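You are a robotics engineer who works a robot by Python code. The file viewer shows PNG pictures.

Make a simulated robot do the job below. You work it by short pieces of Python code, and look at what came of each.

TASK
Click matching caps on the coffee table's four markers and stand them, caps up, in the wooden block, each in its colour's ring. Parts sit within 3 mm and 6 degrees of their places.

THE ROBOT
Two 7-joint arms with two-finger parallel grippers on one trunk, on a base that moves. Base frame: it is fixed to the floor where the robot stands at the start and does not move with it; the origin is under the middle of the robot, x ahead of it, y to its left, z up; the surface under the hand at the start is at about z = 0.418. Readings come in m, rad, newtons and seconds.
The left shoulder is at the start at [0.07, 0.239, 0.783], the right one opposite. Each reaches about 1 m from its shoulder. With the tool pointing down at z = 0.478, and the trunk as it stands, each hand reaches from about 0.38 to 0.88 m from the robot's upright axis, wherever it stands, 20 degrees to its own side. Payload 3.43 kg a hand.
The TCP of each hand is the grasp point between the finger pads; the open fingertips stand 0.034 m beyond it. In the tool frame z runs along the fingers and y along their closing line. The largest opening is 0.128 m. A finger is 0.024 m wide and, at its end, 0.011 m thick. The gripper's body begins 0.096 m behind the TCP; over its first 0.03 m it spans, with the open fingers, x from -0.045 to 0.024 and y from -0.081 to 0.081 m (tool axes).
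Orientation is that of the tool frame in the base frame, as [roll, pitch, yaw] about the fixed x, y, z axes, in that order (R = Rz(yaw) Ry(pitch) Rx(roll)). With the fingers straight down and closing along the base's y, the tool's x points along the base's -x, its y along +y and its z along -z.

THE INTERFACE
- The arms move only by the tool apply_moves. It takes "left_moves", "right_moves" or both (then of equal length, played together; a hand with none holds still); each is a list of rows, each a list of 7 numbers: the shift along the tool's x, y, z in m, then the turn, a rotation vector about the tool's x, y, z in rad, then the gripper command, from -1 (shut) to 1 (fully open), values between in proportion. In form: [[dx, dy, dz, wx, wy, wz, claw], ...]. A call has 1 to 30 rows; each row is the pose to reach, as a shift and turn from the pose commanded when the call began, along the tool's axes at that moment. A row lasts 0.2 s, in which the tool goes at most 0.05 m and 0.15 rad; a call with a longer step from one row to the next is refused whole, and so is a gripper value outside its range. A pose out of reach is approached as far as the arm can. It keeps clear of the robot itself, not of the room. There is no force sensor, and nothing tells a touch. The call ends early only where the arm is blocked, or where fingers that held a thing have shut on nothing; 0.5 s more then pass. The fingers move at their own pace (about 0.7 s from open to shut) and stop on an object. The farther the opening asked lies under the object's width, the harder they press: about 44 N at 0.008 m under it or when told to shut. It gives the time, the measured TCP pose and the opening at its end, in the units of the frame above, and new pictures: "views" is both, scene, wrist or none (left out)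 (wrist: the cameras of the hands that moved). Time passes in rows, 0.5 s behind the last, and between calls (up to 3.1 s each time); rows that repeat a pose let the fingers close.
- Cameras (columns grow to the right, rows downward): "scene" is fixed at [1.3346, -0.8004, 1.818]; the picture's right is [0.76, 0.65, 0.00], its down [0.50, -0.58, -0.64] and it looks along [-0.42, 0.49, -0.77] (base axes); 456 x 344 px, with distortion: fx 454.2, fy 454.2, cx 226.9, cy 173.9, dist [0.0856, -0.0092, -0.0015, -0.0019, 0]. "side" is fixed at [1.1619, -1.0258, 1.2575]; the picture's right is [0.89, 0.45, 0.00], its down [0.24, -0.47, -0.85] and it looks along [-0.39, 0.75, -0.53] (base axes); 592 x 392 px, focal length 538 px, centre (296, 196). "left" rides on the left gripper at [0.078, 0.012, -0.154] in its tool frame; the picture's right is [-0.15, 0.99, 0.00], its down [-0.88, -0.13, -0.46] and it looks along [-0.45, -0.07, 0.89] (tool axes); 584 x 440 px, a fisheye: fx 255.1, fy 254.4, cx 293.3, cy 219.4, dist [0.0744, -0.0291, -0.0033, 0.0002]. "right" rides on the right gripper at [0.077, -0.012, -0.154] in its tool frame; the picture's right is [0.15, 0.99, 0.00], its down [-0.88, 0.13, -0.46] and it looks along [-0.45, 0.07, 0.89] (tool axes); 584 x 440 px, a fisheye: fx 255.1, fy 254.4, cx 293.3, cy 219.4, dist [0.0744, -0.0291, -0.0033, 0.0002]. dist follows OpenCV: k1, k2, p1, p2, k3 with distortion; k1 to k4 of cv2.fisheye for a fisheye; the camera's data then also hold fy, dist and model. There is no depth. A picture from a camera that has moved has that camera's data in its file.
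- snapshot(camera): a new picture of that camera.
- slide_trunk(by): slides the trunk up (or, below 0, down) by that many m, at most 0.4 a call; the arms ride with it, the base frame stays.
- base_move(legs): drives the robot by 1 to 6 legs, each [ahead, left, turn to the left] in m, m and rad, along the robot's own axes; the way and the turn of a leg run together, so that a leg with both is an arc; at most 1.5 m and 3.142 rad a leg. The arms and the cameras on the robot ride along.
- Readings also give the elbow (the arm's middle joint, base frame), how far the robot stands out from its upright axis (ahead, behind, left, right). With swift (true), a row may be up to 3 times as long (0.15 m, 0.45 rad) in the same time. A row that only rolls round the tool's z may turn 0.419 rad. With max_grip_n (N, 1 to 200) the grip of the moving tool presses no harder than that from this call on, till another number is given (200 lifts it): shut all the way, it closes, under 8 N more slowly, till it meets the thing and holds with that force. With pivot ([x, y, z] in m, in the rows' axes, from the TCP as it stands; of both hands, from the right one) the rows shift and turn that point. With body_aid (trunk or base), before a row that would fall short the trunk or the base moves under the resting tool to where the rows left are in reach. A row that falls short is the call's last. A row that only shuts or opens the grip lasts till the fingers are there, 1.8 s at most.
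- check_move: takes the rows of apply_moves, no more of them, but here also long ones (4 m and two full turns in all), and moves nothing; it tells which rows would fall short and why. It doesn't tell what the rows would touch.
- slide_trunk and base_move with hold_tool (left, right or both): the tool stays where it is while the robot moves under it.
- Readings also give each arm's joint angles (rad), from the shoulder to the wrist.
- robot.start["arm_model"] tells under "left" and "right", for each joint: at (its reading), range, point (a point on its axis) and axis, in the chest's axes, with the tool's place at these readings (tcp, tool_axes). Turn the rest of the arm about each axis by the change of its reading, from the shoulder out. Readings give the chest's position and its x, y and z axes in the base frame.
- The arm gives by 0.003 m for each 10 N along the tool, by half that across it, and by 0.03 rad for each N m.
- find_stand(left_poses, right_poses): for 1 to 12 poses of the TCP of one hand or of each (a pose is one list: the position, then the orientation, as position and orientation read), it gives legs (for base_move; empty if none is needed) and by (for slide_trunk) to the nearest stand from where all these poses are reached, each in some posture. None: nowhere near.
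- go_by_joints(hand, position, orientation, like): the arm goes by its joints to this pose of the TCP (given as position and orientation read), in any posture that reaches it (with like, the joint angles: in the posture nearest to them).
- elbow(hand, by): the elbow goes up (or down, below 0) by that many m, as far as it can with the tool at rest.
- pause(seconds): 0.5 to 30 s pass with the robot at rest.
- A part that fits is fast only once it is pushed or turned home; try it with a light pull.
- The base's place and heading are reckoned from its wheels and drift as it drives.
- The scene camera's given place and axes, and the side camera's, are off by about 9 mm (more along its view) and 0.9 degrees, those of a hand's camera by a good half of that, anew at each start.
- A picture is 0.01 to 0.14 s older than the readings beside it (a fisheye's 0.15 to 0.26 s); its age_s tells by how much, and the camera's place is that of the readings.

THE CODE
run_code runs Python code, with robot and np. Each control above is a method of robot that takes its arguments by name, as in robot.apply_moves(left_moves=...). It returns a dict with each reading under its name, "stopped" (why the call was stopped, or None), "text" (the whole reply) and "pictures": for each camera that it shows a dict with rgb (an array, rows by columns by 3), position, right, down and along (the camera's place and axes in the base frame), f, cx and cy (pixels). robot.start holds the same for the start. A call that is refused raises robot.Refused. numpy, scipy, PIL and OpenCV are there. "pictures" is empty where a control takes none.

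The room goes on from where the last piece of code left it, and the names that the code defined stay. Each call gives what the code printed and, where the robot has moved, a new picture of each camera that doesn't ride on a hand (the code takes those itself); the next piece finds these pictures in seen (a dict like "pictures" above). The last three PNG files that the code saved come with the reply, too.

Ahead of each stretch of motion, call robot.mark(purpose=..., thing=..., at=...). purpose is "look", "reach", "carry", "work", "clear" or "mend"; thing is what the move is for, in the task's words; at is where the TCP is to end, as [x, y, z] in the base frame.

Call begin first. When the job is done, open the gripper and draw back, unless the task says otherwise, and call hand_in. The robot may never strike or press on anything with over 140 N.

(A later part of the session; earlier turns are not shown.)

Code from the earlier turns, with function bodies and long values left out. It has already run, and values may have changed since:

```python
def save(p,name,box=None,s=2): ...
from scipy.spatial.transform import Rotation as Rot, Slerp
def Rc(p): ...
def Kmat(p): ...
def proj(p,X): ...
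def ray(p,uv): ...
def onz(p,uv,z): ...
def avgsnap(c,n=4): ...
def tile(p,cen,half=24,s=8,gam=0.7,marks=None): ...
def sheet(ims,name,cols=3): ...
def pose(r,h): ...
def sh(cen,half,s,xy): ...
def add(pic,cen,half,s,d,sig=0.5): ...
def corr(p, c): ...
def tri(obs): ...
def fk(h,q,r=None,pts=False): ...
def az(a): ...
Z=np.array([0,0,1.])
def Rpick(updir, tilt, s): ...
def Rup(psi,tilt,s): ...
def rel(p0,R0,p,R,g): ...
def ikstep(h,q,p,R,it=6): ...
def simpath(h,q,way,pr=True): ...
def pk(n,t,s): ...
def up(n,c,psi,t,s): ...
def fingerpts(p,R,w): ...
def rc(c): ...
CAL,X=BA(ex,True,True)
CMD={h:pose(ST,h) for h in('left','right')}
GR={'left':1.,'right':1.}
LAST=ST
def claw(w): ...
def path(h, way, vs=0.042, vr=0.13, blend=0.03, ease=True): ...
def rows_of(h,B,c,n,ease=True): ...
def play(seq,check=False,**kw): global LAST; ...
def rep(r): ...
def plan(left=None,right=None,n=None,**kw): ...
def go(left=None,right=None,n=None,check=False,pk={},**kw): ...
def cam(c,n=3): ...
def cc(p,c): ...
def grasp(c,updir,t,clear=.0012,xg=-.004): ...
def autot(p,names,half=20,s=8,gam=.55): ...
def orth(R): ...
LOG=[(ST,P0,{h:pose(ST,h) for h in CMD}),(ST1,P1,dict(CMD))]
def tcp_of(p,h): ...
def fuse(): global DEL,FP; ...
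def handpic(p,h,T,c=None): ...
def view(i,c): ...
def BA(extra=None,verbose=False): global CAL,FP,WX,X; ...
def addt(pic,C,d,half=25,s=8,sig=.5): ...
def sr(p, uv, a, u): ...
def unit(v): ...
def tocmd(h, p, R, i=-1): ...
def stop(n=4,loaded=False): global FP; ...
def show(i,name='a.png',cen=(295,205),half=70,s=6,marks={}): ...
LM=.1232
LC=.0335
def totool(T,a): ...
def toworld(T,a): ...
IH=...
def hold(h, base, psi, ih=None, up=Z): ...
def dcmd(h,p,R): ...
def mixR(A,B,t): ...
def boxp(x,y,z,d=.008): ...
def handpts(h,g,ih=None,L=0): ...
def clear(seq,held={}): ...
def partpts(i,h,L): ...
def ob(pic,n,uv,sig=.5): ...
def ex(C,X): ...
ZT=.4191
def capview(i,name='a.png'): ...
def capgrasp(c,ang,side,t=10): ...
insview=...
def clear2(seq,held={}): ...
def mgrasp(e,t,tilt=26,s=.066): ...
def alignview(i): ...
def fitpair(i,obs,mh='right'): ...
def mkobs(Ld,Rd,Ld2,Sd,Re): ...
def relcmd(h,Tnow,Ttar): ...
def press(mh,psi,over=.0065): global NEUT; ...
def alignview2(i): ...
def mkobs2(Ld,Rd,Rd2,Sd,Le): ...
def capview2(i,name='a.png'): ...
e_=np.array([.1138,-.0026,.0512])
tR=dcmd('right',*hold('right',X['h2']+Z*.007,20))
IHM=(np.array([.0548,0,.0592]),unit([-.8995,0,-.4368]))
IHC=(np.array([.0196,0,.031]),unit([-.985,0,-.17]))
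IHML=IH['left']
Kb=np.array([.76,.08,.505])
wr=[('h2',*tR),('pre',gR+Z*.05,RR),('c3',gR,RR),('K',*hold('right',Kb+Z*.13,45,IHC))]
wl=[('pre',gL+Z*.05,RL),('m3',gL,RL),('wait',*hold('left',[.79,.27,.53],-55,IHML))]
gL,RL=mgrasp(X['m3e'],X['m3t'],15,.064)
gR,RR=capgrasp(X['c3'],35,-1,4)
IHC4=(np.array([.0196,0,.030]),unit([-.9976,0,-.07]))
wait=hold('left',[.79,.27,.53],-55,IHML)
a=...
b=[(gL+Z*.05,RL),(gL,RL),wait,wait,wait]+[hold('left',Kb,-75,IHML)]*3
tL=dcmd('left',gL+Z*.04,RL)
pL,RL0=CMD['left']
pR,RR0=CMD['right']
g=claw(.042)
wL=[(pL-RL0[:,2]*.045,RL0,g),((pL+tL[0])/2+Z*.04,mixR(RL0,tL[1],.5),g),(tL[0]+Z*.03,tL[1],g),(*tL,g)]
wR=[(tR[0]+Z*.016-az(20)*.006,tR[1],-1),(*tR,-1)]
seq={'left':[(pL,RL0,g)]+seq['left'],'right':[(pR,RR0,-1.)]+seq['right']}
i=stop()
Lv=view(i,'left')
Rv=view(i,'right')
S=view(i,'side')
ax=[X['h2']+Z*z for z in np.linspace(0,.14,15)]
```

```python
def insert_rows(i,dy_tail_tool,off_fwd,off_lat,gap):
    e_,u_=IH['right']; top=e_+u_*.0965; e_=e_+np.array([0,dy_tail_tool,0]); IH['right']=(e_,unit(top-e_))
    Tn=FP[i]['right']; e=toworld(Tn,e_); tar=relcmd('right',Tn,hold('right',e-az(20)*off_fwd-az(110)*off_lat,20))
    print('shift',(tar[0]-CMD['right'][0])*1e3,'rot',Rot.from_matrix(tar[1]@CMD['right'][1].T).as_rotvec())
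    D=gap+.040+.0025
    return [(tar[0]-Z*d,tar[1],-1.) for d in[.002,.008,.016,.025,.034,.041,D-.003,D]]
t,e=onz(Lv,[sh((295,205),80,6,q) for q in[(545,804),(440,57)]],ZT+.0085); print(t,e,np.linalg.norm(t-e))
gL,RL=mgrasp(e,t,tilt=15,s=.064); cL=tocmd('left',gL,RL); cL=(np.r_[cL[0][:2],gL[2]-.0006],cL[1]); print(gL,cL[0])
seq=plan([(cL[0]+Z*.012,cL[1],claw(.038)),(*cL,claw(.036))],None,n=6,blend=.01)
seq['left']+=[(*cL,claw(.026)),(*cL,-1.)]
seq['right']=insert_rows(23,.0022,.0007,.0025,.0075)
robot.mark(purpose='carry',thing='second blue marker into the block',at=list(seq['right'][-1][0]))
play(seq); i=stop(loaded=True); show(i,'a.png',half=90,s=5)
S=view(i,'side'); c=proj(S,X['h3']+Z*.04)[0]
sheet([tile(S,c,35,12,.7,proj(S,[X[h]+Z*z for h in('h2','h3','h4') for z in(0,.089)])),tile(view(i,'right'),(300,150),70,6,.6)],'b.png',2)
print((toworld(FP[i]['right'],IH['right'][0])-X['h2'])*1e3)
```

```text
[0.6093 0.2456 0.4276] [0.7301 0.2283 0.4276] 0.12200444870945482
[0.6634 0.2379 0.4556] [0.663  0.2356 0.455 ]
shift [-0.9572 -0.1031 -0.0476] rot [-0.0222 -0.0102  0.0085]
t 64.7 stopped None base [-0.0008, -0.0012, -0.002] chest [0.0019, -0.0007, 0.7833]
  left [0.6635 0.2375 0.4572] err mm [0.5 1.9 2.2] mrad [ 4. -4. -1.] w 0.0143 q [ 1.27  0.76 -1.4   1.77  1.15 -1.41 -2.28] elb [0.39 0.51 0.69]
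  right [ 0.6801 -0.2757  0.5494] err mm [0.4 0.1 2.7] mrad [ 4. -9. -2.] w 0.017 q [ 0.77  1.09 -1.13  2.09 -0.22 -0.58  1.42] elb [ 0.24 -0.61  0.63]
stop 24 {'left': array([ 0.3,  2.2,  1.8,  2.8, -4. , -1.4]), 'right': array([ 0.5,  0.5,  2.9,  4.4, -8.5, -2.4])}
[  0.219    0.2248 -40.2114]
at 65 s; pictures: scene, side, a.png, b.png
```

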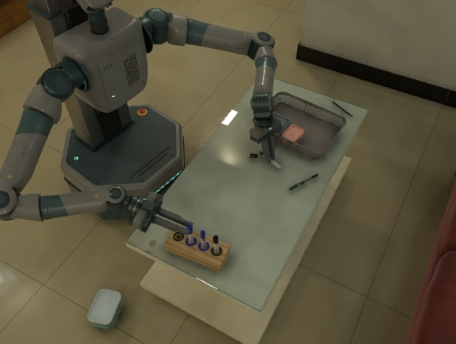

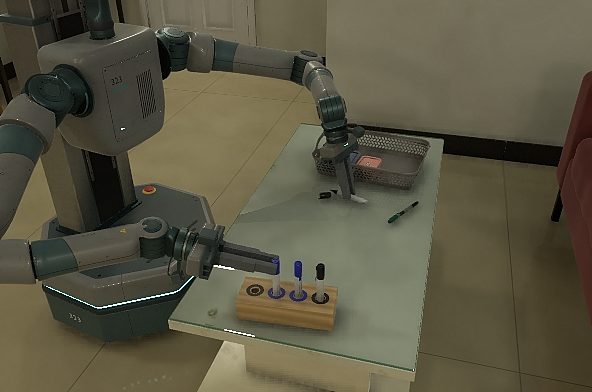

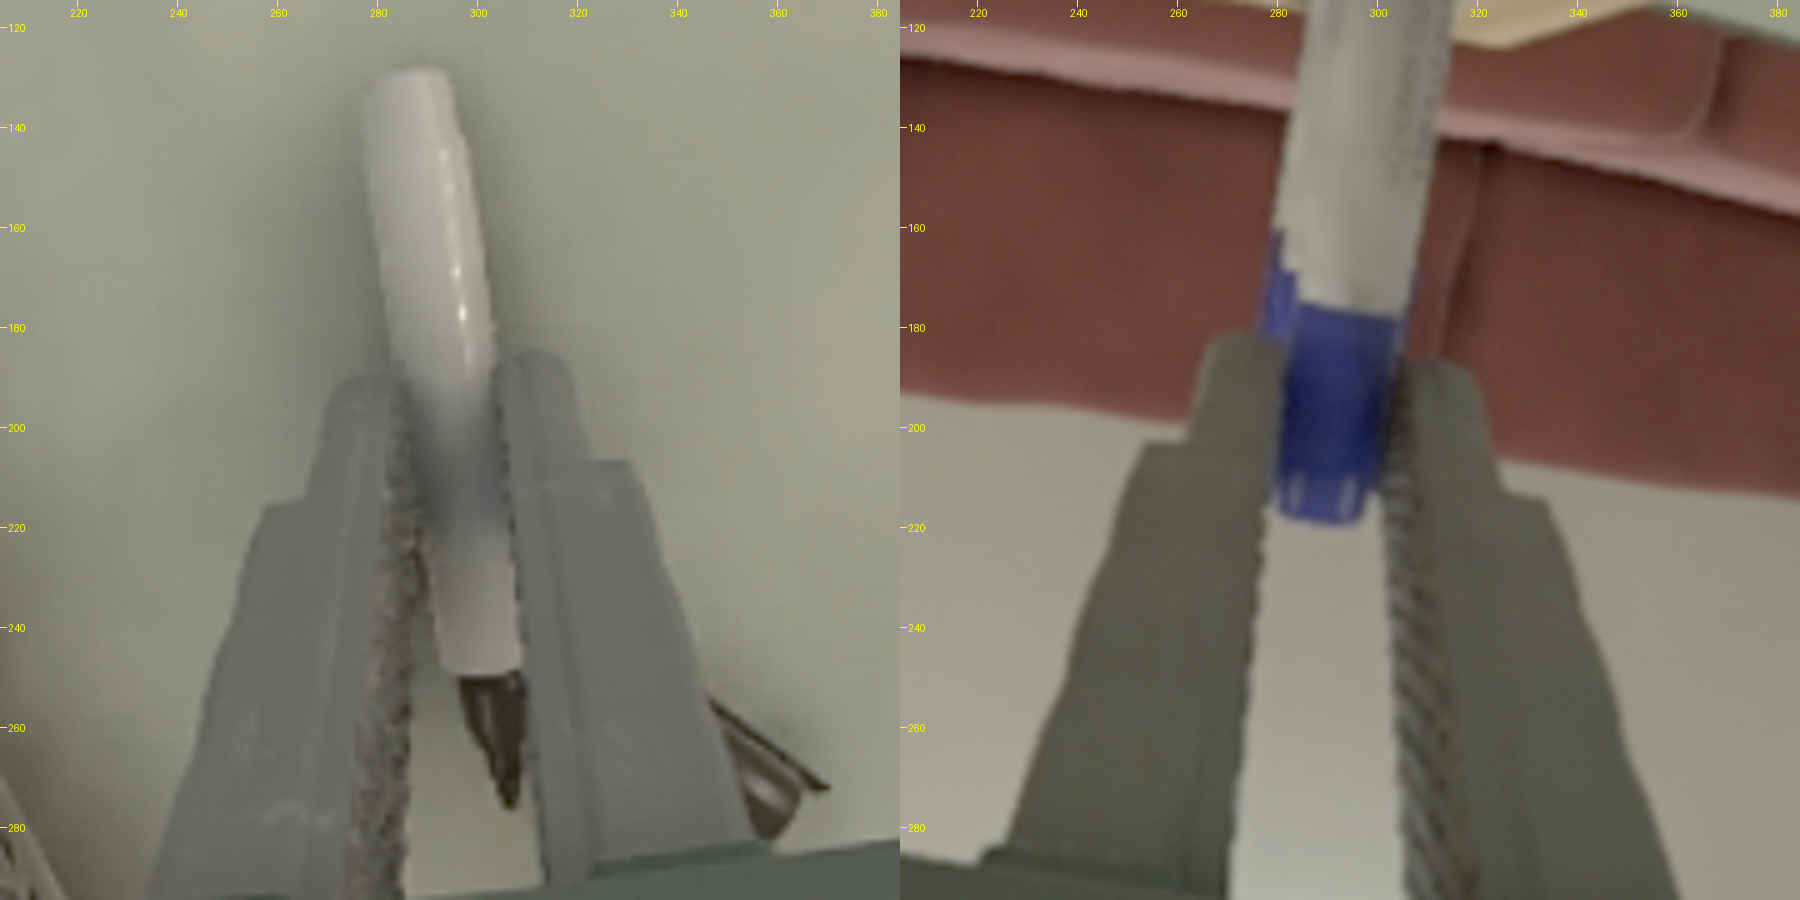

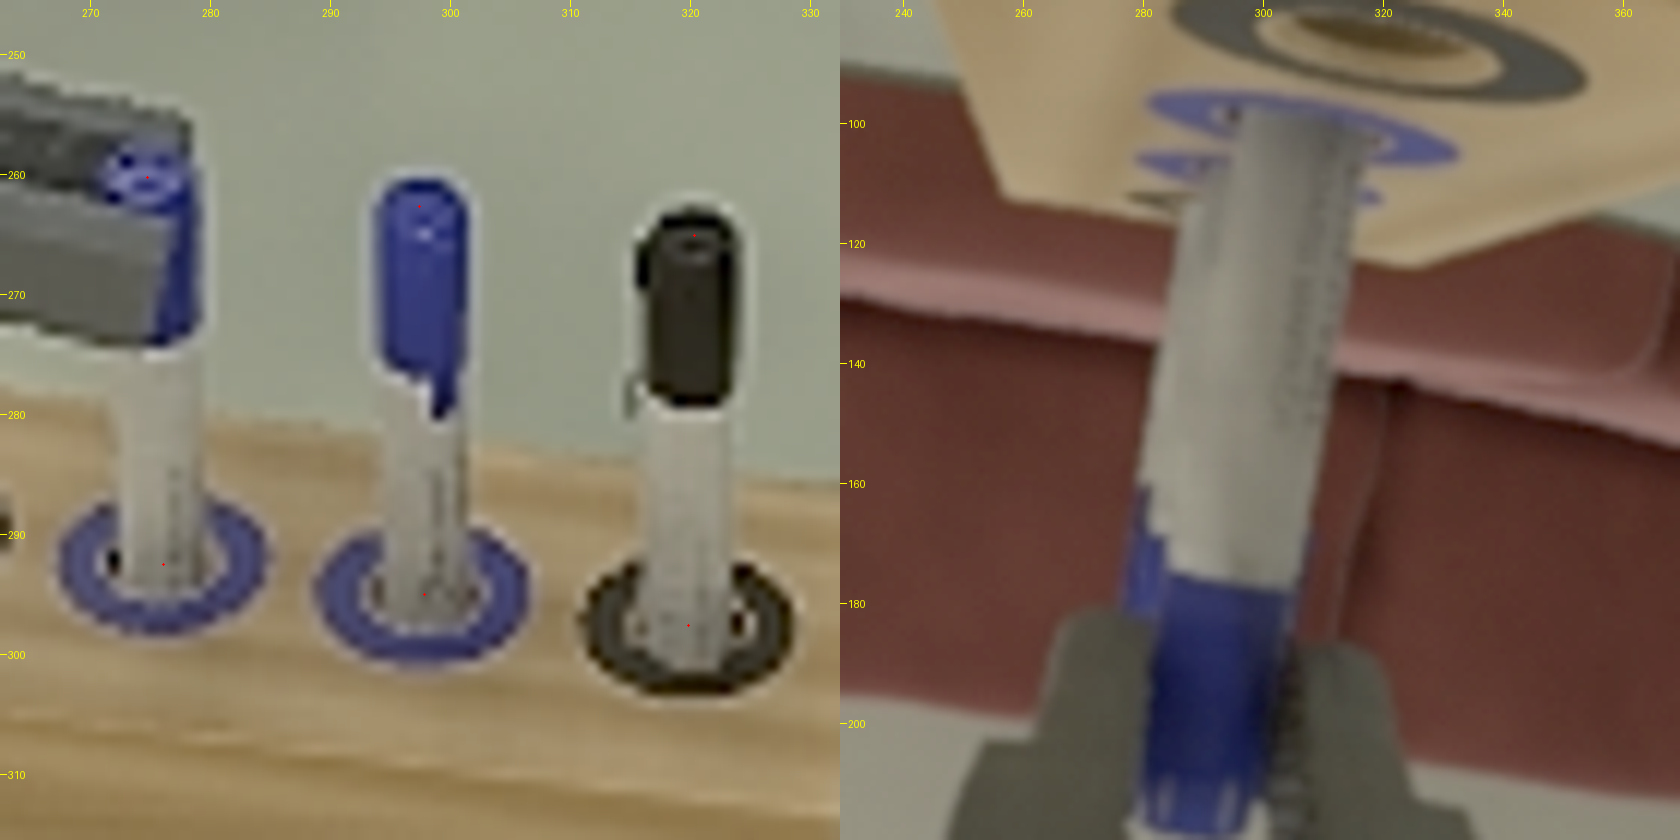

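```python
Lv=view(24,'left'); t,e=onz(Lv,[sh((295,205),90,5,q) for q in[(511,809),(407,79)]],ZT+.008)
IH['left']=(totool(FP[24]['left'],e),FP[24]['left'][1].T@unit(t-e)); print(IH['left'],np.linalg.norm(t-e),t,e)
STAND=['h4','h3','h2']
gR,RR=capgrasp(X['c3'],35,-1,4); tR=dcmd('right',gR+Z*.04,RR); pR,RR0=CMD['right']; pL,RL0=CMD['left']; g=claw(.042); GR['right']=g
tL=dcmd('left',*hold('left',[.81,.26,.525],-55))
wL=[(pL+Z*.085,RL0,-1),(np.array([.75,.25,.585]),mixR(RL0,tL[1],.35),-1),(*tL,-1)]
wR=[(pR-RR0[:,2]*.05+Z*.02,RR0,g),(np.array([.61,-.06,.575]),mixR(RR0,tR[1],.6),g),(tR[0]+Z*.025,tR[1],g),(*tR,g)]
seq=plan(wL,wR,vr=.145); o=clear2(seq,{'left':(IH['left'],LM)}); r=play(seq,check=True)
```

```text
(array([ 0.0554, -0.0003,  0.0459]), array([-0.965 ,  0.0031, -0.2622])) 0.12183998969645149 [0.6076 0.2459 0.4271] [0.7282 0.2287 0.4271]
hands   396 402 390 371 356 344 333 306 283 261 242 224 206 192 180 147 118  93  71  49  48
Lz       20  61  89  95 102 106 110 113 114 112 109 107 105 104 103 102 102 103 103 105 105
Rz       64  82 103 120 129 126 124 122 120 119 115 109 103  97  92  86  81  76  70  52  40
block    67  82  86  84  82  86  98 116 136 159 183 207 231 256 277 281 287 298 311 321 316
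basket   59  68  77  82  87  91  95 100  98  95  92  89  88  87  86  86  79  68  58  51  49
stand    21  38  39  40  57  80 104 127 150 175 193 210 231 241 244 250 258 273 293 313 310
left qmin [ 0.87  0.69 -1.43  1.1   1.19 -1.46 -2.27] qmax [ 1.46  0.77 -0.62  1.79  2.04 -0.87 -1.01]
right qmin [ 0.77 -0.31 -1.63  0.87 -0.19 -1.57  0.58] qmax [ 1.56  1.18 -1.12  2.31  1.6  -0.59  1.41]
21 every row is in reach
at 65 s; pictures: scene, side
```

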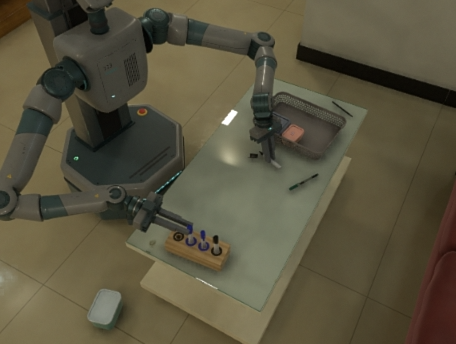

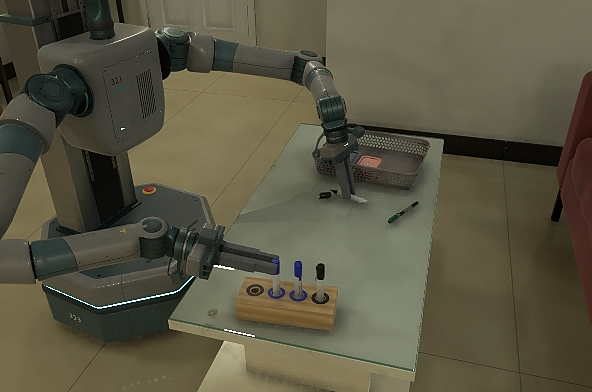

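```python
robot.mark(purpose='clear',thing='second blue marker in the block',at=list(pR))
play({'right':[(pR,RR0,g)]})
robot.mark(purpose='reach',thing='last black cap',at=list(gR))
play(seq); i=stop()
Rv=view(i,'right'); S=view(i,'side'); m=partpts(i,'left',LM)
sheet([tile(Rv,(295,205),50,8,.55,proj(Rv,[X['c3']+az(35)*s for s in(-.0165,0,.0165)])),tile(S,proj(S,np.mean(m,0))[0],40,10,.7,proj(S,m))],'b.png',2)
show(i,'a.png',half=90,s=5,marks={'left':m})
```

```text
t 65.3 stopped None base [-0.0008, -0.0012, -0.002] chest [0.0023, -0.0008, 0.7831]
  left [0.6635 0.2374 0.4572] err mm [0.5 1.8 2.2] mrad [ 4. -4. -1.] w 0.0143 q [ 1.27  0.76 -1.4   1.77  1.15 -1.41 -2.27] elb [0.39 0.51 0.69]
  right [ 0.68   -0.2765  0.5483] err mm [ 0.3 -0.7  1.6] mrad [-0. -1. -3.] w 0.0423 q [ 0.78  1.09 -1.14  2.08 -0.2  -0.59  1.41] elb [ 0.24 -0.61  0.64]
t 71.1 stopped None base [-0.0008, -0.0012, -0.002] chest [0.0023, 0.0007, 0.7822]
  left [0.7941 0.2833 0.5924] err mm [0.9 1.1 2.5] mrad [-4. -6. -4.] w 0.0143 q [ 0.96  0.84 -0.84  1.32  2.16 -0.76 -1.09] elb [0.33 0.54 0.63]
  right [0.6094 0.2126 0.4932] err mm [-0.   0.4 -1. ] mrad [-1.  1.  1.] w 0.0423 q [ 1.43 -0.3  -1.47  0.91  1.42 -1.66  0.58] elb [ 0.46 -0.08  0.73]
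stop 25 {'left': array([ 0.5,  1.1,  2.3, -3. , -6. , -3.6]), 'right': array([-0.2,  0.7,  0.3, -1.3,  2.3,  1.6])}
at 71 s; pictures: scene, side, b.png, a.png
```

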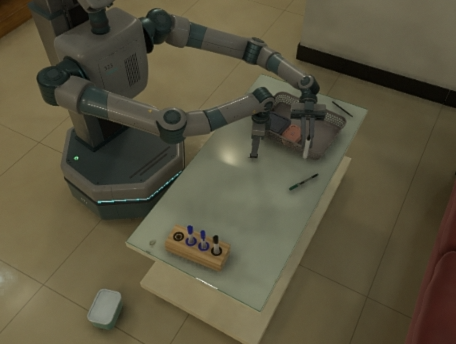

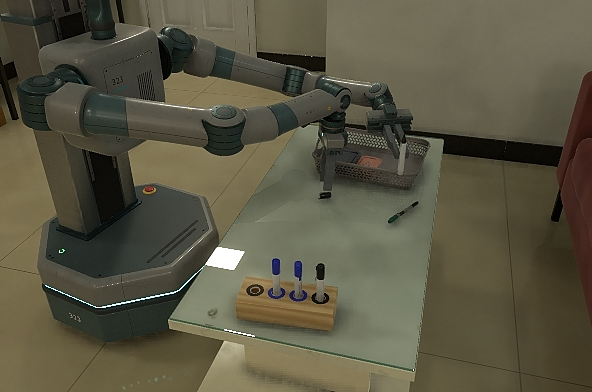

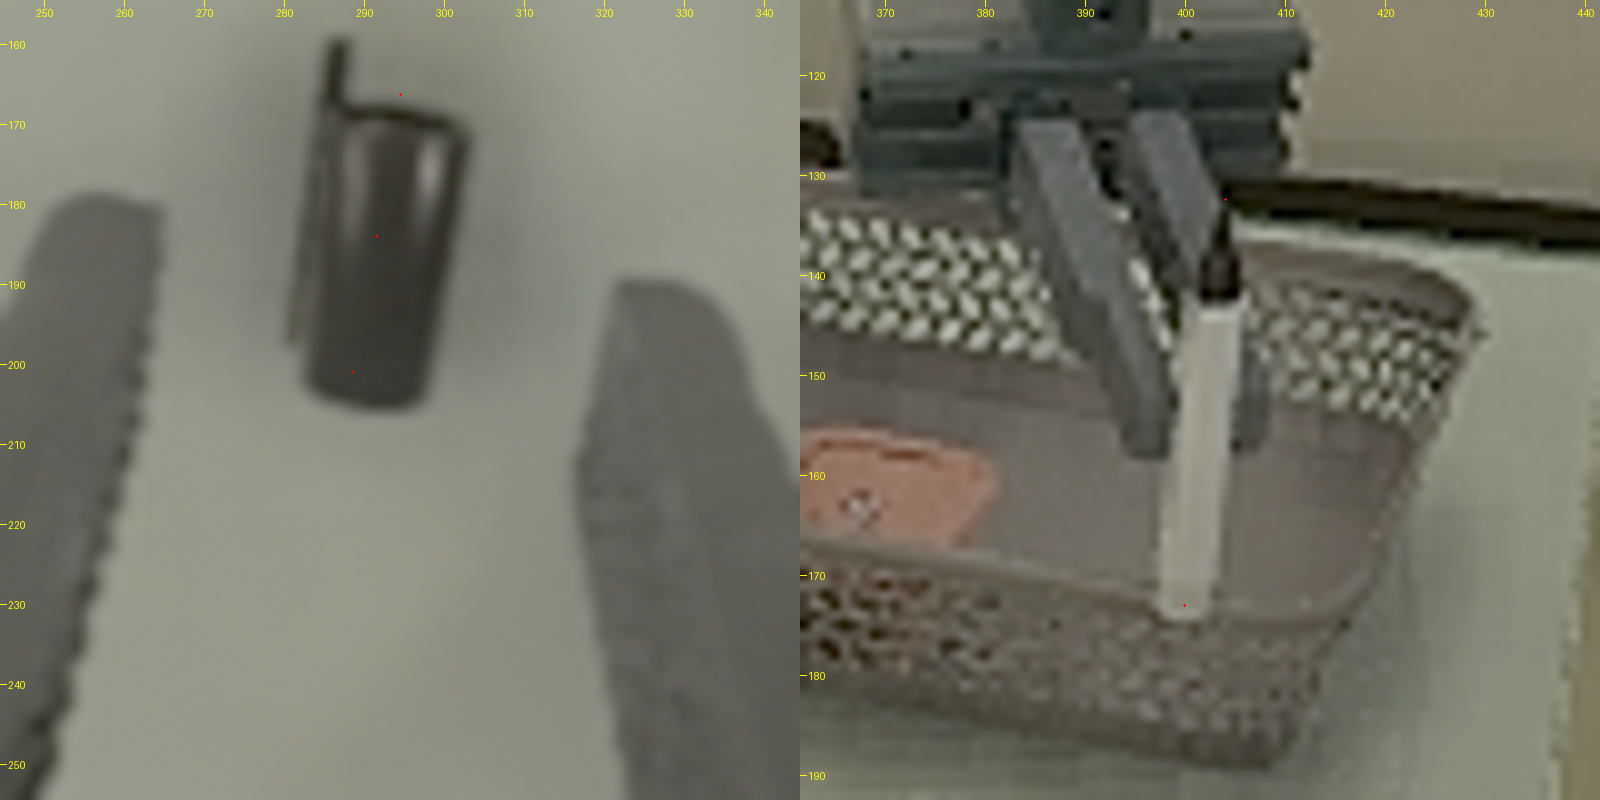

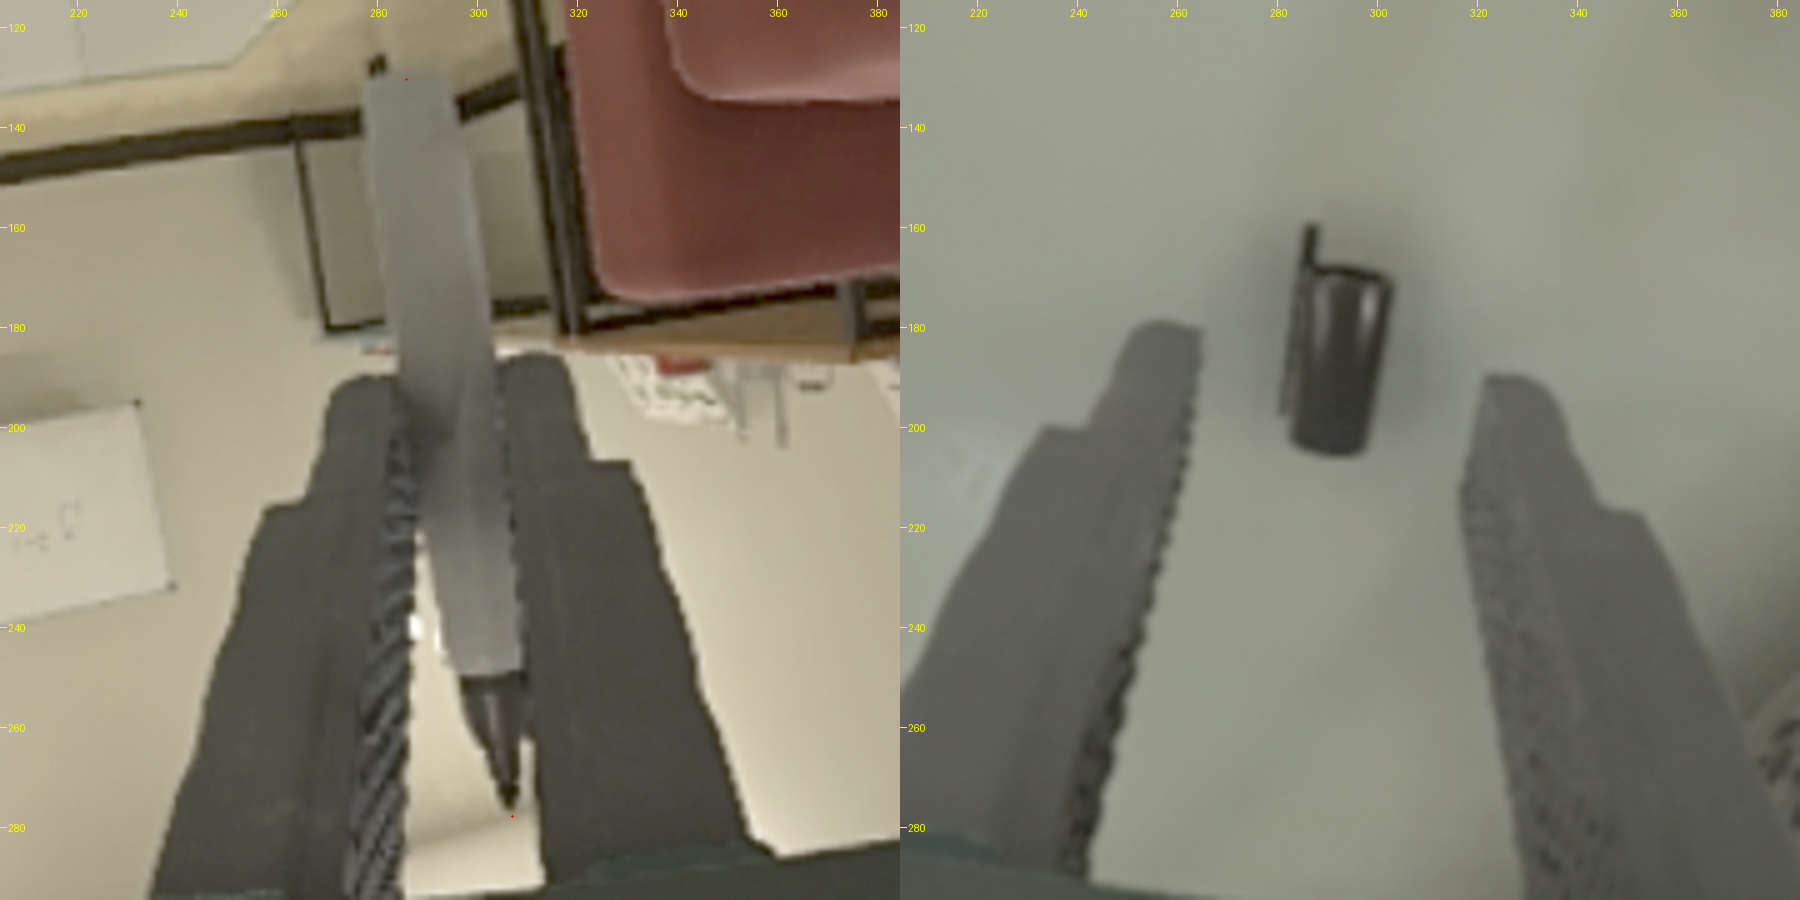

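```python
a,b=onz(Rv,[sh((295,205),50,8,q) for q in[(403,118),(365,394)]],ZT+.0073); ang=np.degrees(np.arctan2(*(b-a)[1::-1])); print((a+b)/2,ang,np.linalg.norm(b-a))
gR,RR=capgrasp((a+b)/2,(ang+35)/2,-1,4); cR=tocmd('right',gR,RR); cR=(np.r_[cR[0][:2],gR[2]-.0005],cR[1]); print(gR,cR[0])
seq=plan(None,[(cR[0]+Z*.012,cR[1],claw(.038)),(*cR,claw(.036))],n=4,blend=.01)
seq['right']+=[(*cR,claw(.026)),(*cR,-1.)]
r=play(seq,check=True); assert 'every row' in r['text']
play(seq); i=stop(); show(i,half=90,s=5)
```

```text
[0.6068 0.213  0.4264] 36.905917356407414 0.03286534454643558
[0.6115 0.215  0.4547] [0.6113 0.2145 0.4542]
6 every row is in reach
t 73.3 stopped None base [-0.0008, -0.0012, -0.002] chest [0.0023, 0.0007, 0.7822]
  left [0.7941 0.2834 0.5925] err mm [0.9 1.2 2.6] mrad [-4. -6. -6.] w 0.0143 q [ 0.96  0.84 -0.84  1.32  2.16 -0.76 -1.09] elb [0.33 0.54 0.63]
  right [0.611  0.2145 0.4535] err mm [-0.3  0.  -0.7] mrad [-0. -2. -3.] w 0.017 q [ 1.38 -0.32 -1.5   0.86  1.37 -1.6   0.55] elb [ 0.46 -0.07  0.71]
stop 26 {'left': array([ 0.5,  1.2,  2.4, -3.1, -6.1, -4.6]), 'right': array([-0.8,  0. ,  0.3,  0.9, -2.2, -3. ])}
at 73 s; pictures: scene, side, a.png
```

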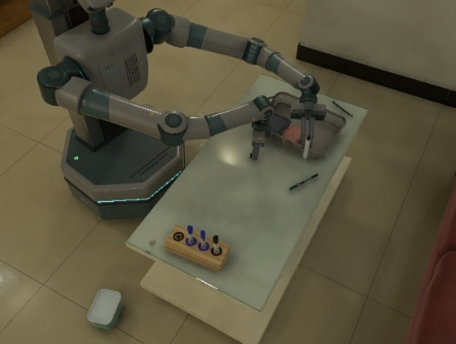

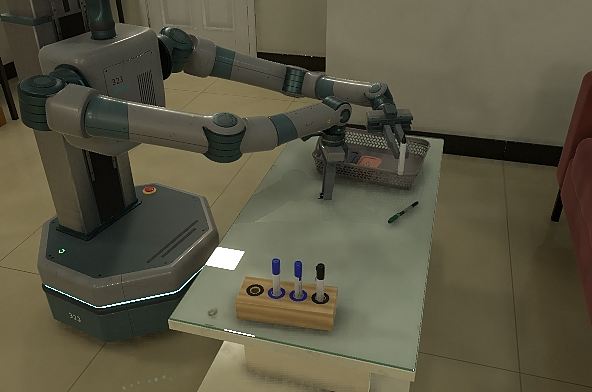

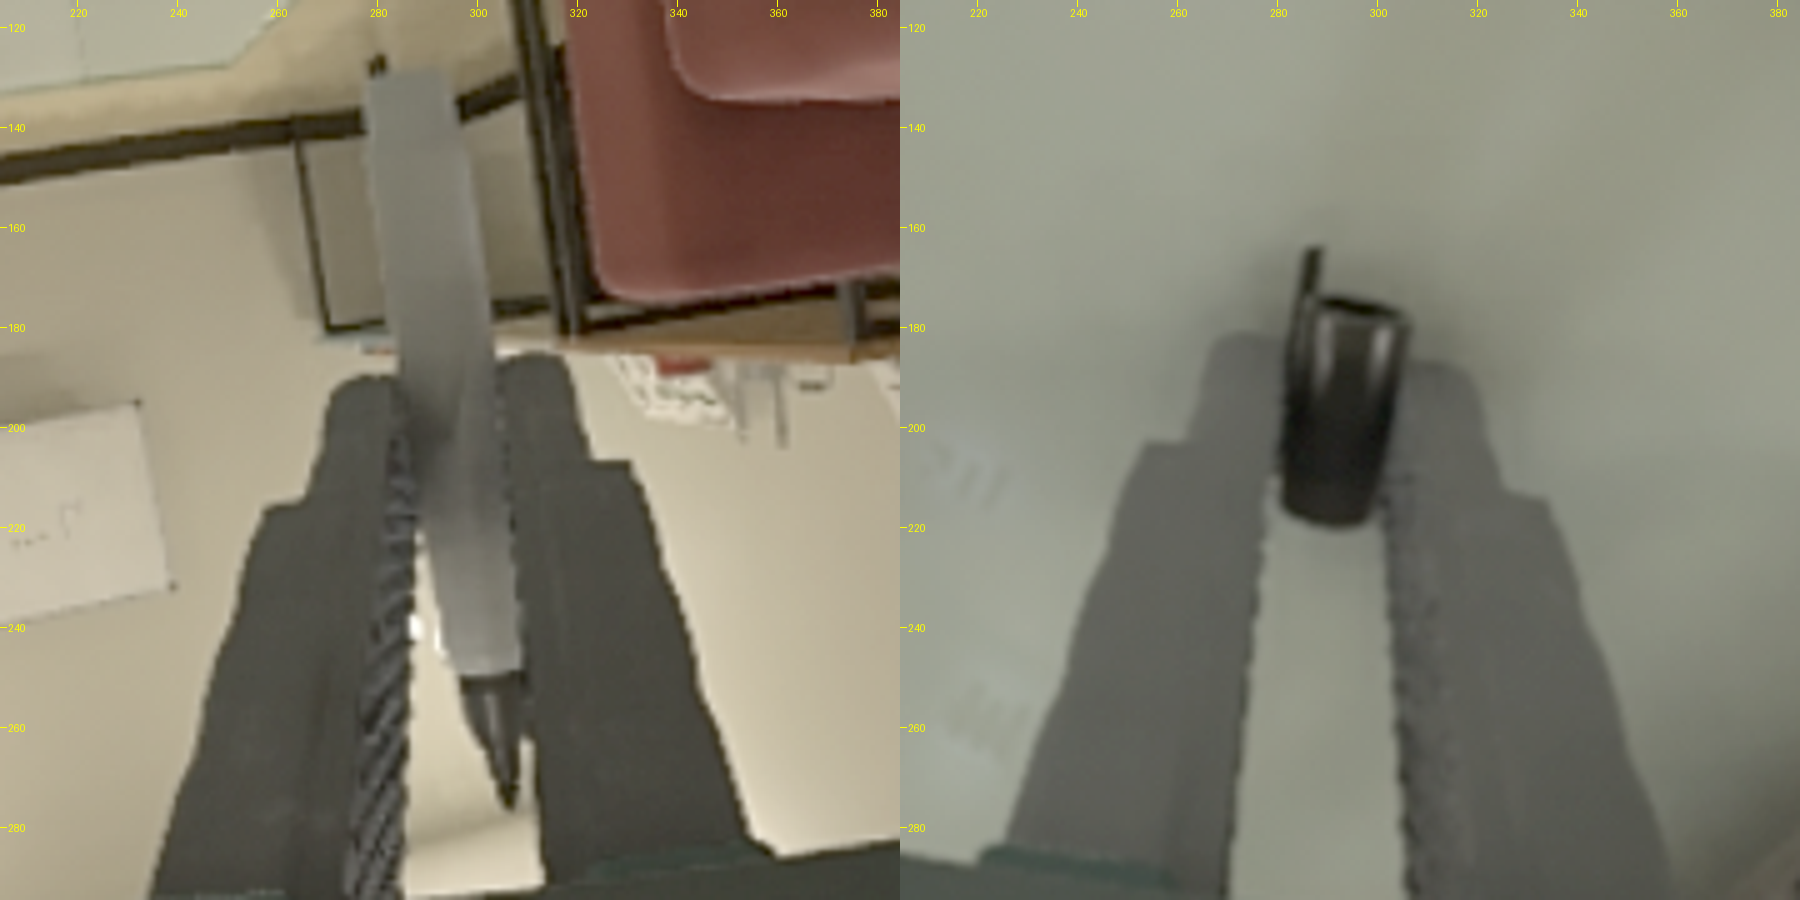

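```python
Rv=view(26,'right'); a,b=onz(Rv,[sh((295,205),90,5,q) for q in[(1360,308),(1327,513)]],ZT+.0082)
IH['right']=(totool(FP[26]['right'],a),FP[26]['right'][1].T@unit(b-a)); print(IH['right'],np.linalg.norm(b-a))
KB=np.array([.72,.04,.52])
tL=dcmd('left',*hold('left',KB,-80)); tR=dcmd('right',*hold('right',KB+Z*(LM+.008),33))
pL,RL0=CMD['left']; pR,RR0=CMD['right']
wL=[(np.array([.79,.14,.588]),mixR(RL0,tL[1],.5),-1),(*tL,-1)]
wR=[(pR+Z*.05,RR0,-1),(np.array([.63,.07,.60]),mixR(RR0,tR[1],.5),-1),(tR[0]+Z*.025-az(30)*.03,mixR(RR0,tR[1],.95),-1),(*tR,-1)]
seq=plan(None,wR); n=len(seq['right']); sl=plan(wL,None,n=n-4)['left']; seq['left']=[(pL,RL0,-1.)]*3+sl+[sl[-1]]
o=clear2(seq,{'left':(IH['left'],LM),'right':(IH['right'],LC)}); r=play(seq,check=True)
if o[:-2,0].min()>.03 and o[:,4].min()>.03 and 'every row' in r['text']:
    robot.mark(purpose='carry',thing='black cap to the last black marker',at=list(tR[0]))
    play(seq); i=stop(); cs=alignview2(i)
```

```text
(array([0.0201, 0.0012, 0.0286]), array([-0.9978,  0.0127, -0.0658])) 0.032891755049328626
hands    45  65  91 108 120 133 132 125 110  93  79  63  44  22   9
Lz      105 105 105 105 105 105 104 102  98  92  86  79  73  70  68
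Rz       20  58  73  87 102 117 133 149 167 185 204 204 200 177 162
block   295 291 280 275 277 280 282 277 269 257 245 234 223 204 195
basket   49  49  49  49  49  49  49  50  55  54  50  46  42  40  39
stand   301 284 261 249 246 247 250 253 253 243 234 226 218 203 195
right qmin [ 1.17 -0.32 -1.56  0.84 -0.07 -1.61  0.54] qmax [ 1.56  0.57 -1.33  2.16  1.44 -0.9   1.3 ]
left qmin [ 0.84  0.47 -0.79  1.29  1.83 -1.11 -1.07] qmax [ 0.94  0.82 -0.59  1.43  2.11 -0.78 -0.98]
15 every row is in reach
t 77.7 stopped None base [-0.0008, -0.0012, -0.002] chest [0.003, 0.0003, 0.7818]
  left [0.7162 0.069  0.5848] err mm [1.2 1.7 0.1] mrad [ 1. -2. -2.] w 0.0143 q [ 1.02  0.62 -0.96  1.44  2.14 -0.88 -1.1 ] elb [0.39 0.47 0.61]
  right [0.697  0.0216 0.6708] err mm [-0.3 -2.1 -1.9] mrad [-1.  1.  2.] w 0.0173 q [ 1.13  0.53 -1.28  2.06 -0.05 -0.9   1.24] elb [ 0.42 -0.43  0.62]
stop 27 {'left': array([ 1.2,  1.1,  0.5,  1.4, -1.6, -3.1]), 'right': array([ 0.1, -1.5, -1.5, -1. ,  0.6,  0.5])}
[[0.7197 0.039  0.6501]
 [0.7197 0.039  0.6836]
 [0.7206 0.0394 0.5198]
 [0.7207 0.0394 0.643 ]]
side cen (340, 175)
at 78 s; pictures: scene, side, a.png, b.png
```

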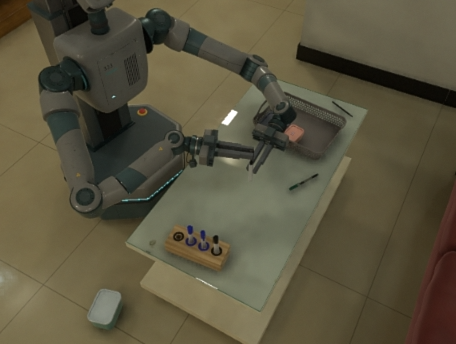

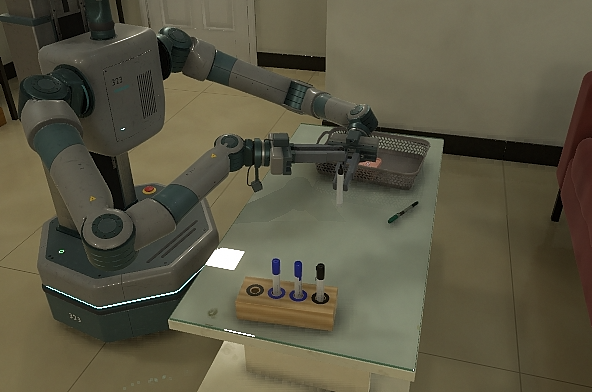

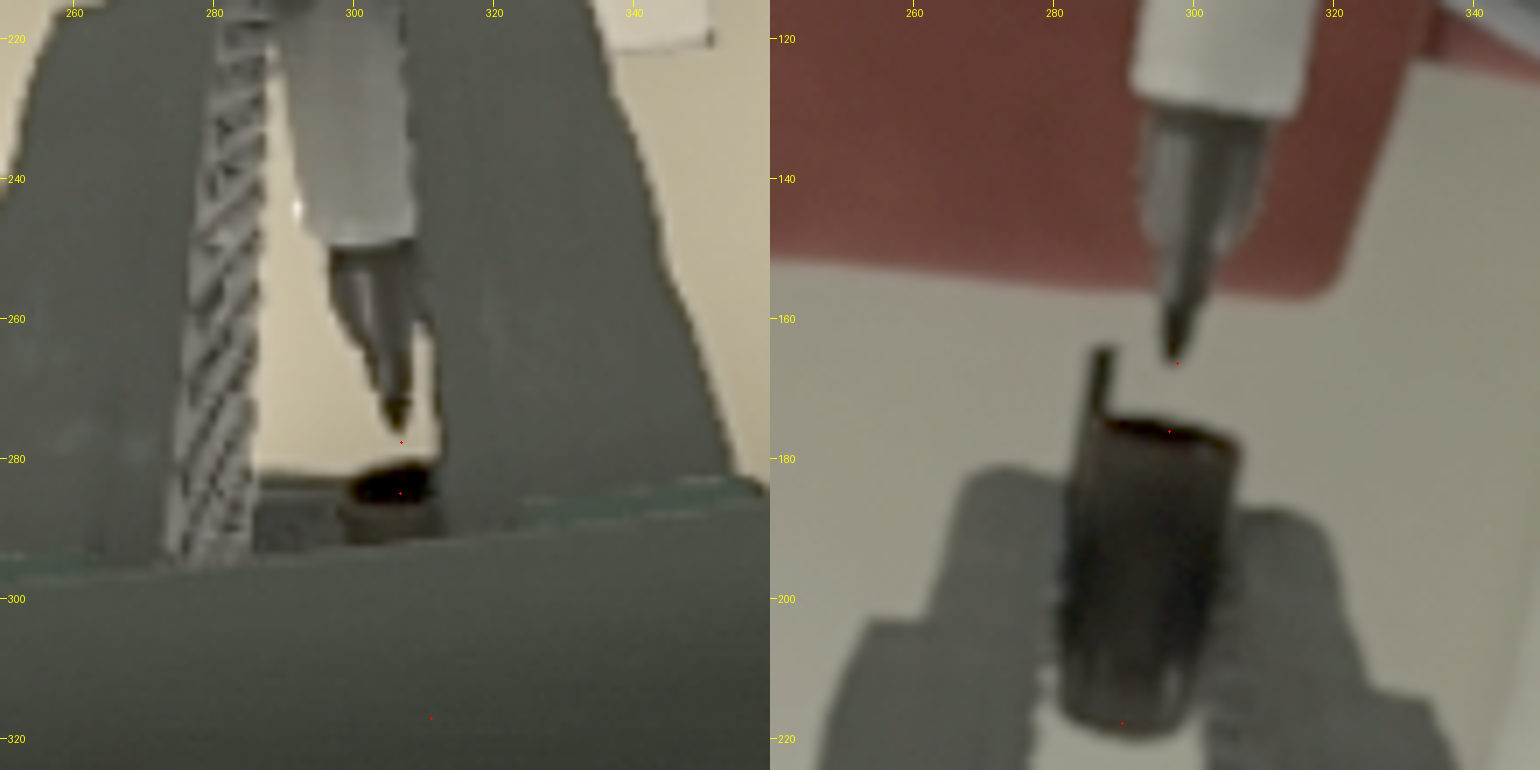

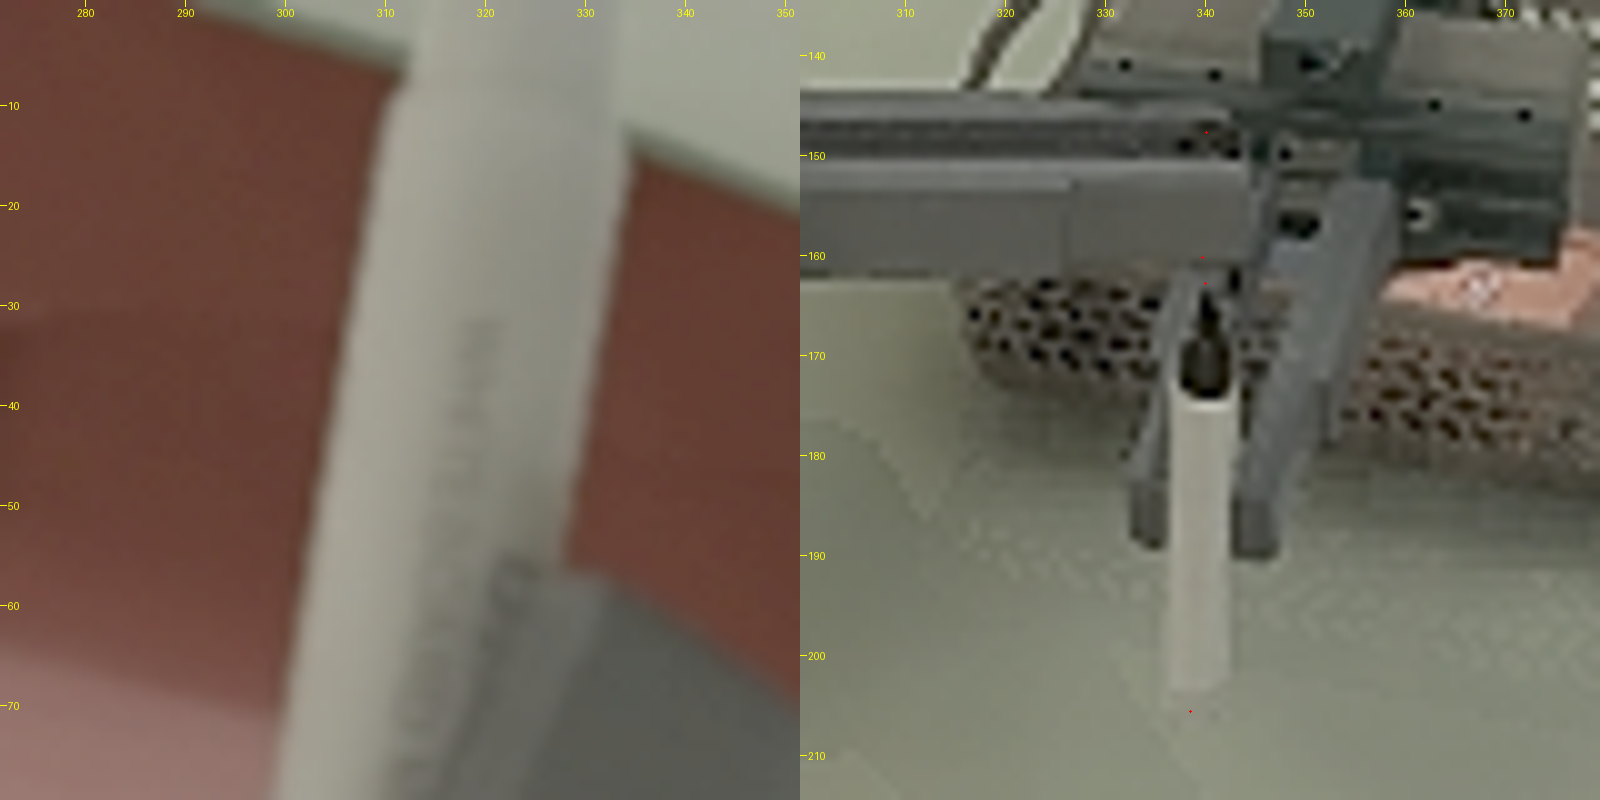

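```python
T,ih,W=fitpair(27,mkobs2({'t':(399,434),'s':(377,245),'o':(400,486)},{'t':(1172,365),'s':(1211,109),'o':(1170,431),'c':(1122,721)},{'n':(511,124)},{'t':(1206,288),'n':(1198,672)},(407,79)),mh='left')
assert np.linalg.norm((W['o']-W['t'])[:2])<.004
seq=press('left',-80)
robot.mark(purpose='work',thing='black cap onto the last black marker',at=list(NEUT))
play(seq); i=stop(loaded=True); capview2(i)
```

```text
L t [0.3 0.5]; L s [-0.5 -0.9]; L o [-0.1  0.6]; R t [-0.2 -0.3]; R s [0.2 0.2]; R o [-0.1 -0.1]; R c [ 0.  -0.2]; R n [-0.1  0.9]; S t [ 0.1 -0.2]; S n [-0.4  0.1]; L e [ 0.3 -0.1]; 
cost 4.561220945648106 {'left': (array([ 0.0554, -0.0001,  0.0467]), array([-0.9659,  0.001 , -0.2587])), 'right': (array([0.0204, 0.0012, 0.028 ]), array([-0.9975,  0.0102, -0.07  ]))}
axes [-0.0014 -0.0039  1.    ] [-0.0026 -0.0037  1.    ] o-t [-1.1401  0.3673  6.9233]
t 80.0 stopped None base [-0.0008, -0.0012, -0.002] chest [0.0029, 0.0003, 0.7817]
  left [0.715  0.0681 0.584 ] err mm [ 1.3  0.7 -0.6] mrad [10.  1.  3.] w 0.0143 q [ 1.01  0.63 -0.96  1.45  2.13 -0.86 -1.08] elb [0.39 0.47 0.6 ]
  right [0.6972 0.0227 0.6362] err mm [-0.1 -1.   3.7] mrad [ 1. -7. -1.] w 0.0173 q [ 1.05  0.53 -1.28  2.03 -0.15 -0.85  1.27] elb [ 0.41 -0.43  0.6 ]
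stop 28 {'left': array([ 1.1,  1.5, -0.3,  9.3,  0.5,  2.1]), 'right': array([ 1.1, -0.9,  3.5,  1. , -6.9,  0.3])}
at 80 s; pictures: scene, side, a.png
```

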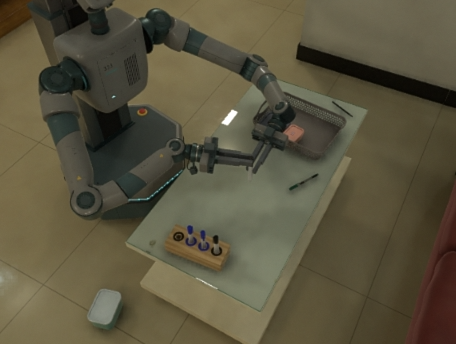

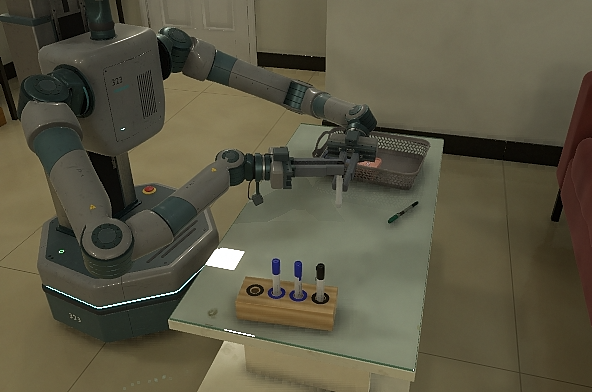

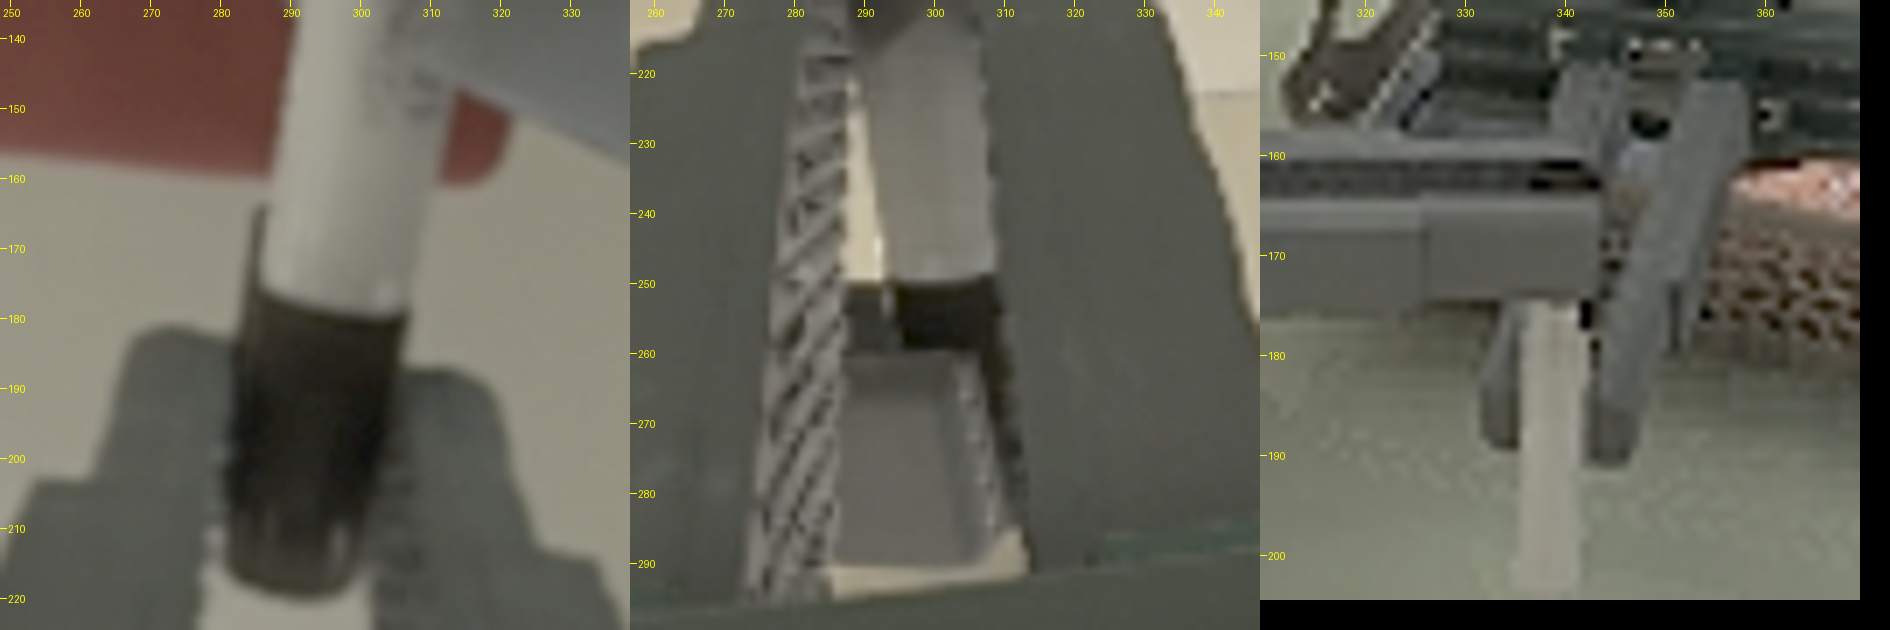

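```python
p,R=CMD['right']
robot.mark(purpose='work',thing='light pull on the black cap',at=list(NEUT+Z*.003))
play({'right':[(NEUT+Z*d,R,-1.) for d in[-.001,.003]]})
i=stop(loaded=True); capview2(i)
m=partpts(i,'left',LM); S=view(i,'side')
sheet([tile(LOG[i][1]['right'],(308,80),50,8,.55,proj(view(i,'right'),m)),tile(S,cs,40,10,.7,proj(S,m))],'b.png',2)
print(m, [totool(FP[i]['right'],x) for x in m], IH['right'][0]-IH['right'][1]*.0965)
```

```text
t 80.8 stopped None base [-0.0008, -0.0012, -0.002] chest [0.0029, 0.0004, 0.7817]
  left [0.7149 0.0691 0.588 ] err mm [1.2 1.7 3.4] mrad [-3. -2. -1.] w 0.0143 q [ 1.01  0.63 -0.96  1.45  2.14 -0.87 -1.09] elb [0.39 0.47 0.6 ]
  right [0.698  0.0215 0.6406] err mm [ 0.7 -2.2 -1.4] mrad [-7. -4. -1.] w 0.0173 q [ 1.07  0.53 -1.29  2.04 -0.13 -0.86  1.25] elb [ 0.41 -0.43  0.6 ]
stop 29 {'left': array([ 0.7,  1.8,  4.1, -3.1, -2.1, -0.9]), 'right': array([ 0.7, -1.3, -1.6, -7. , -2.7, -0.7])}
[array([0.7198, 0.0385, 0.5233]), array([0.7197, 0.0391, 0.6465])] [array([0.1152, 0.0012, 0.0348]), array([-0.0078,  0.0023,  0.0268])] [0.1166 0.0002 0.0348]
at 81 s; pictures: scene, side, a.png, b.png
```

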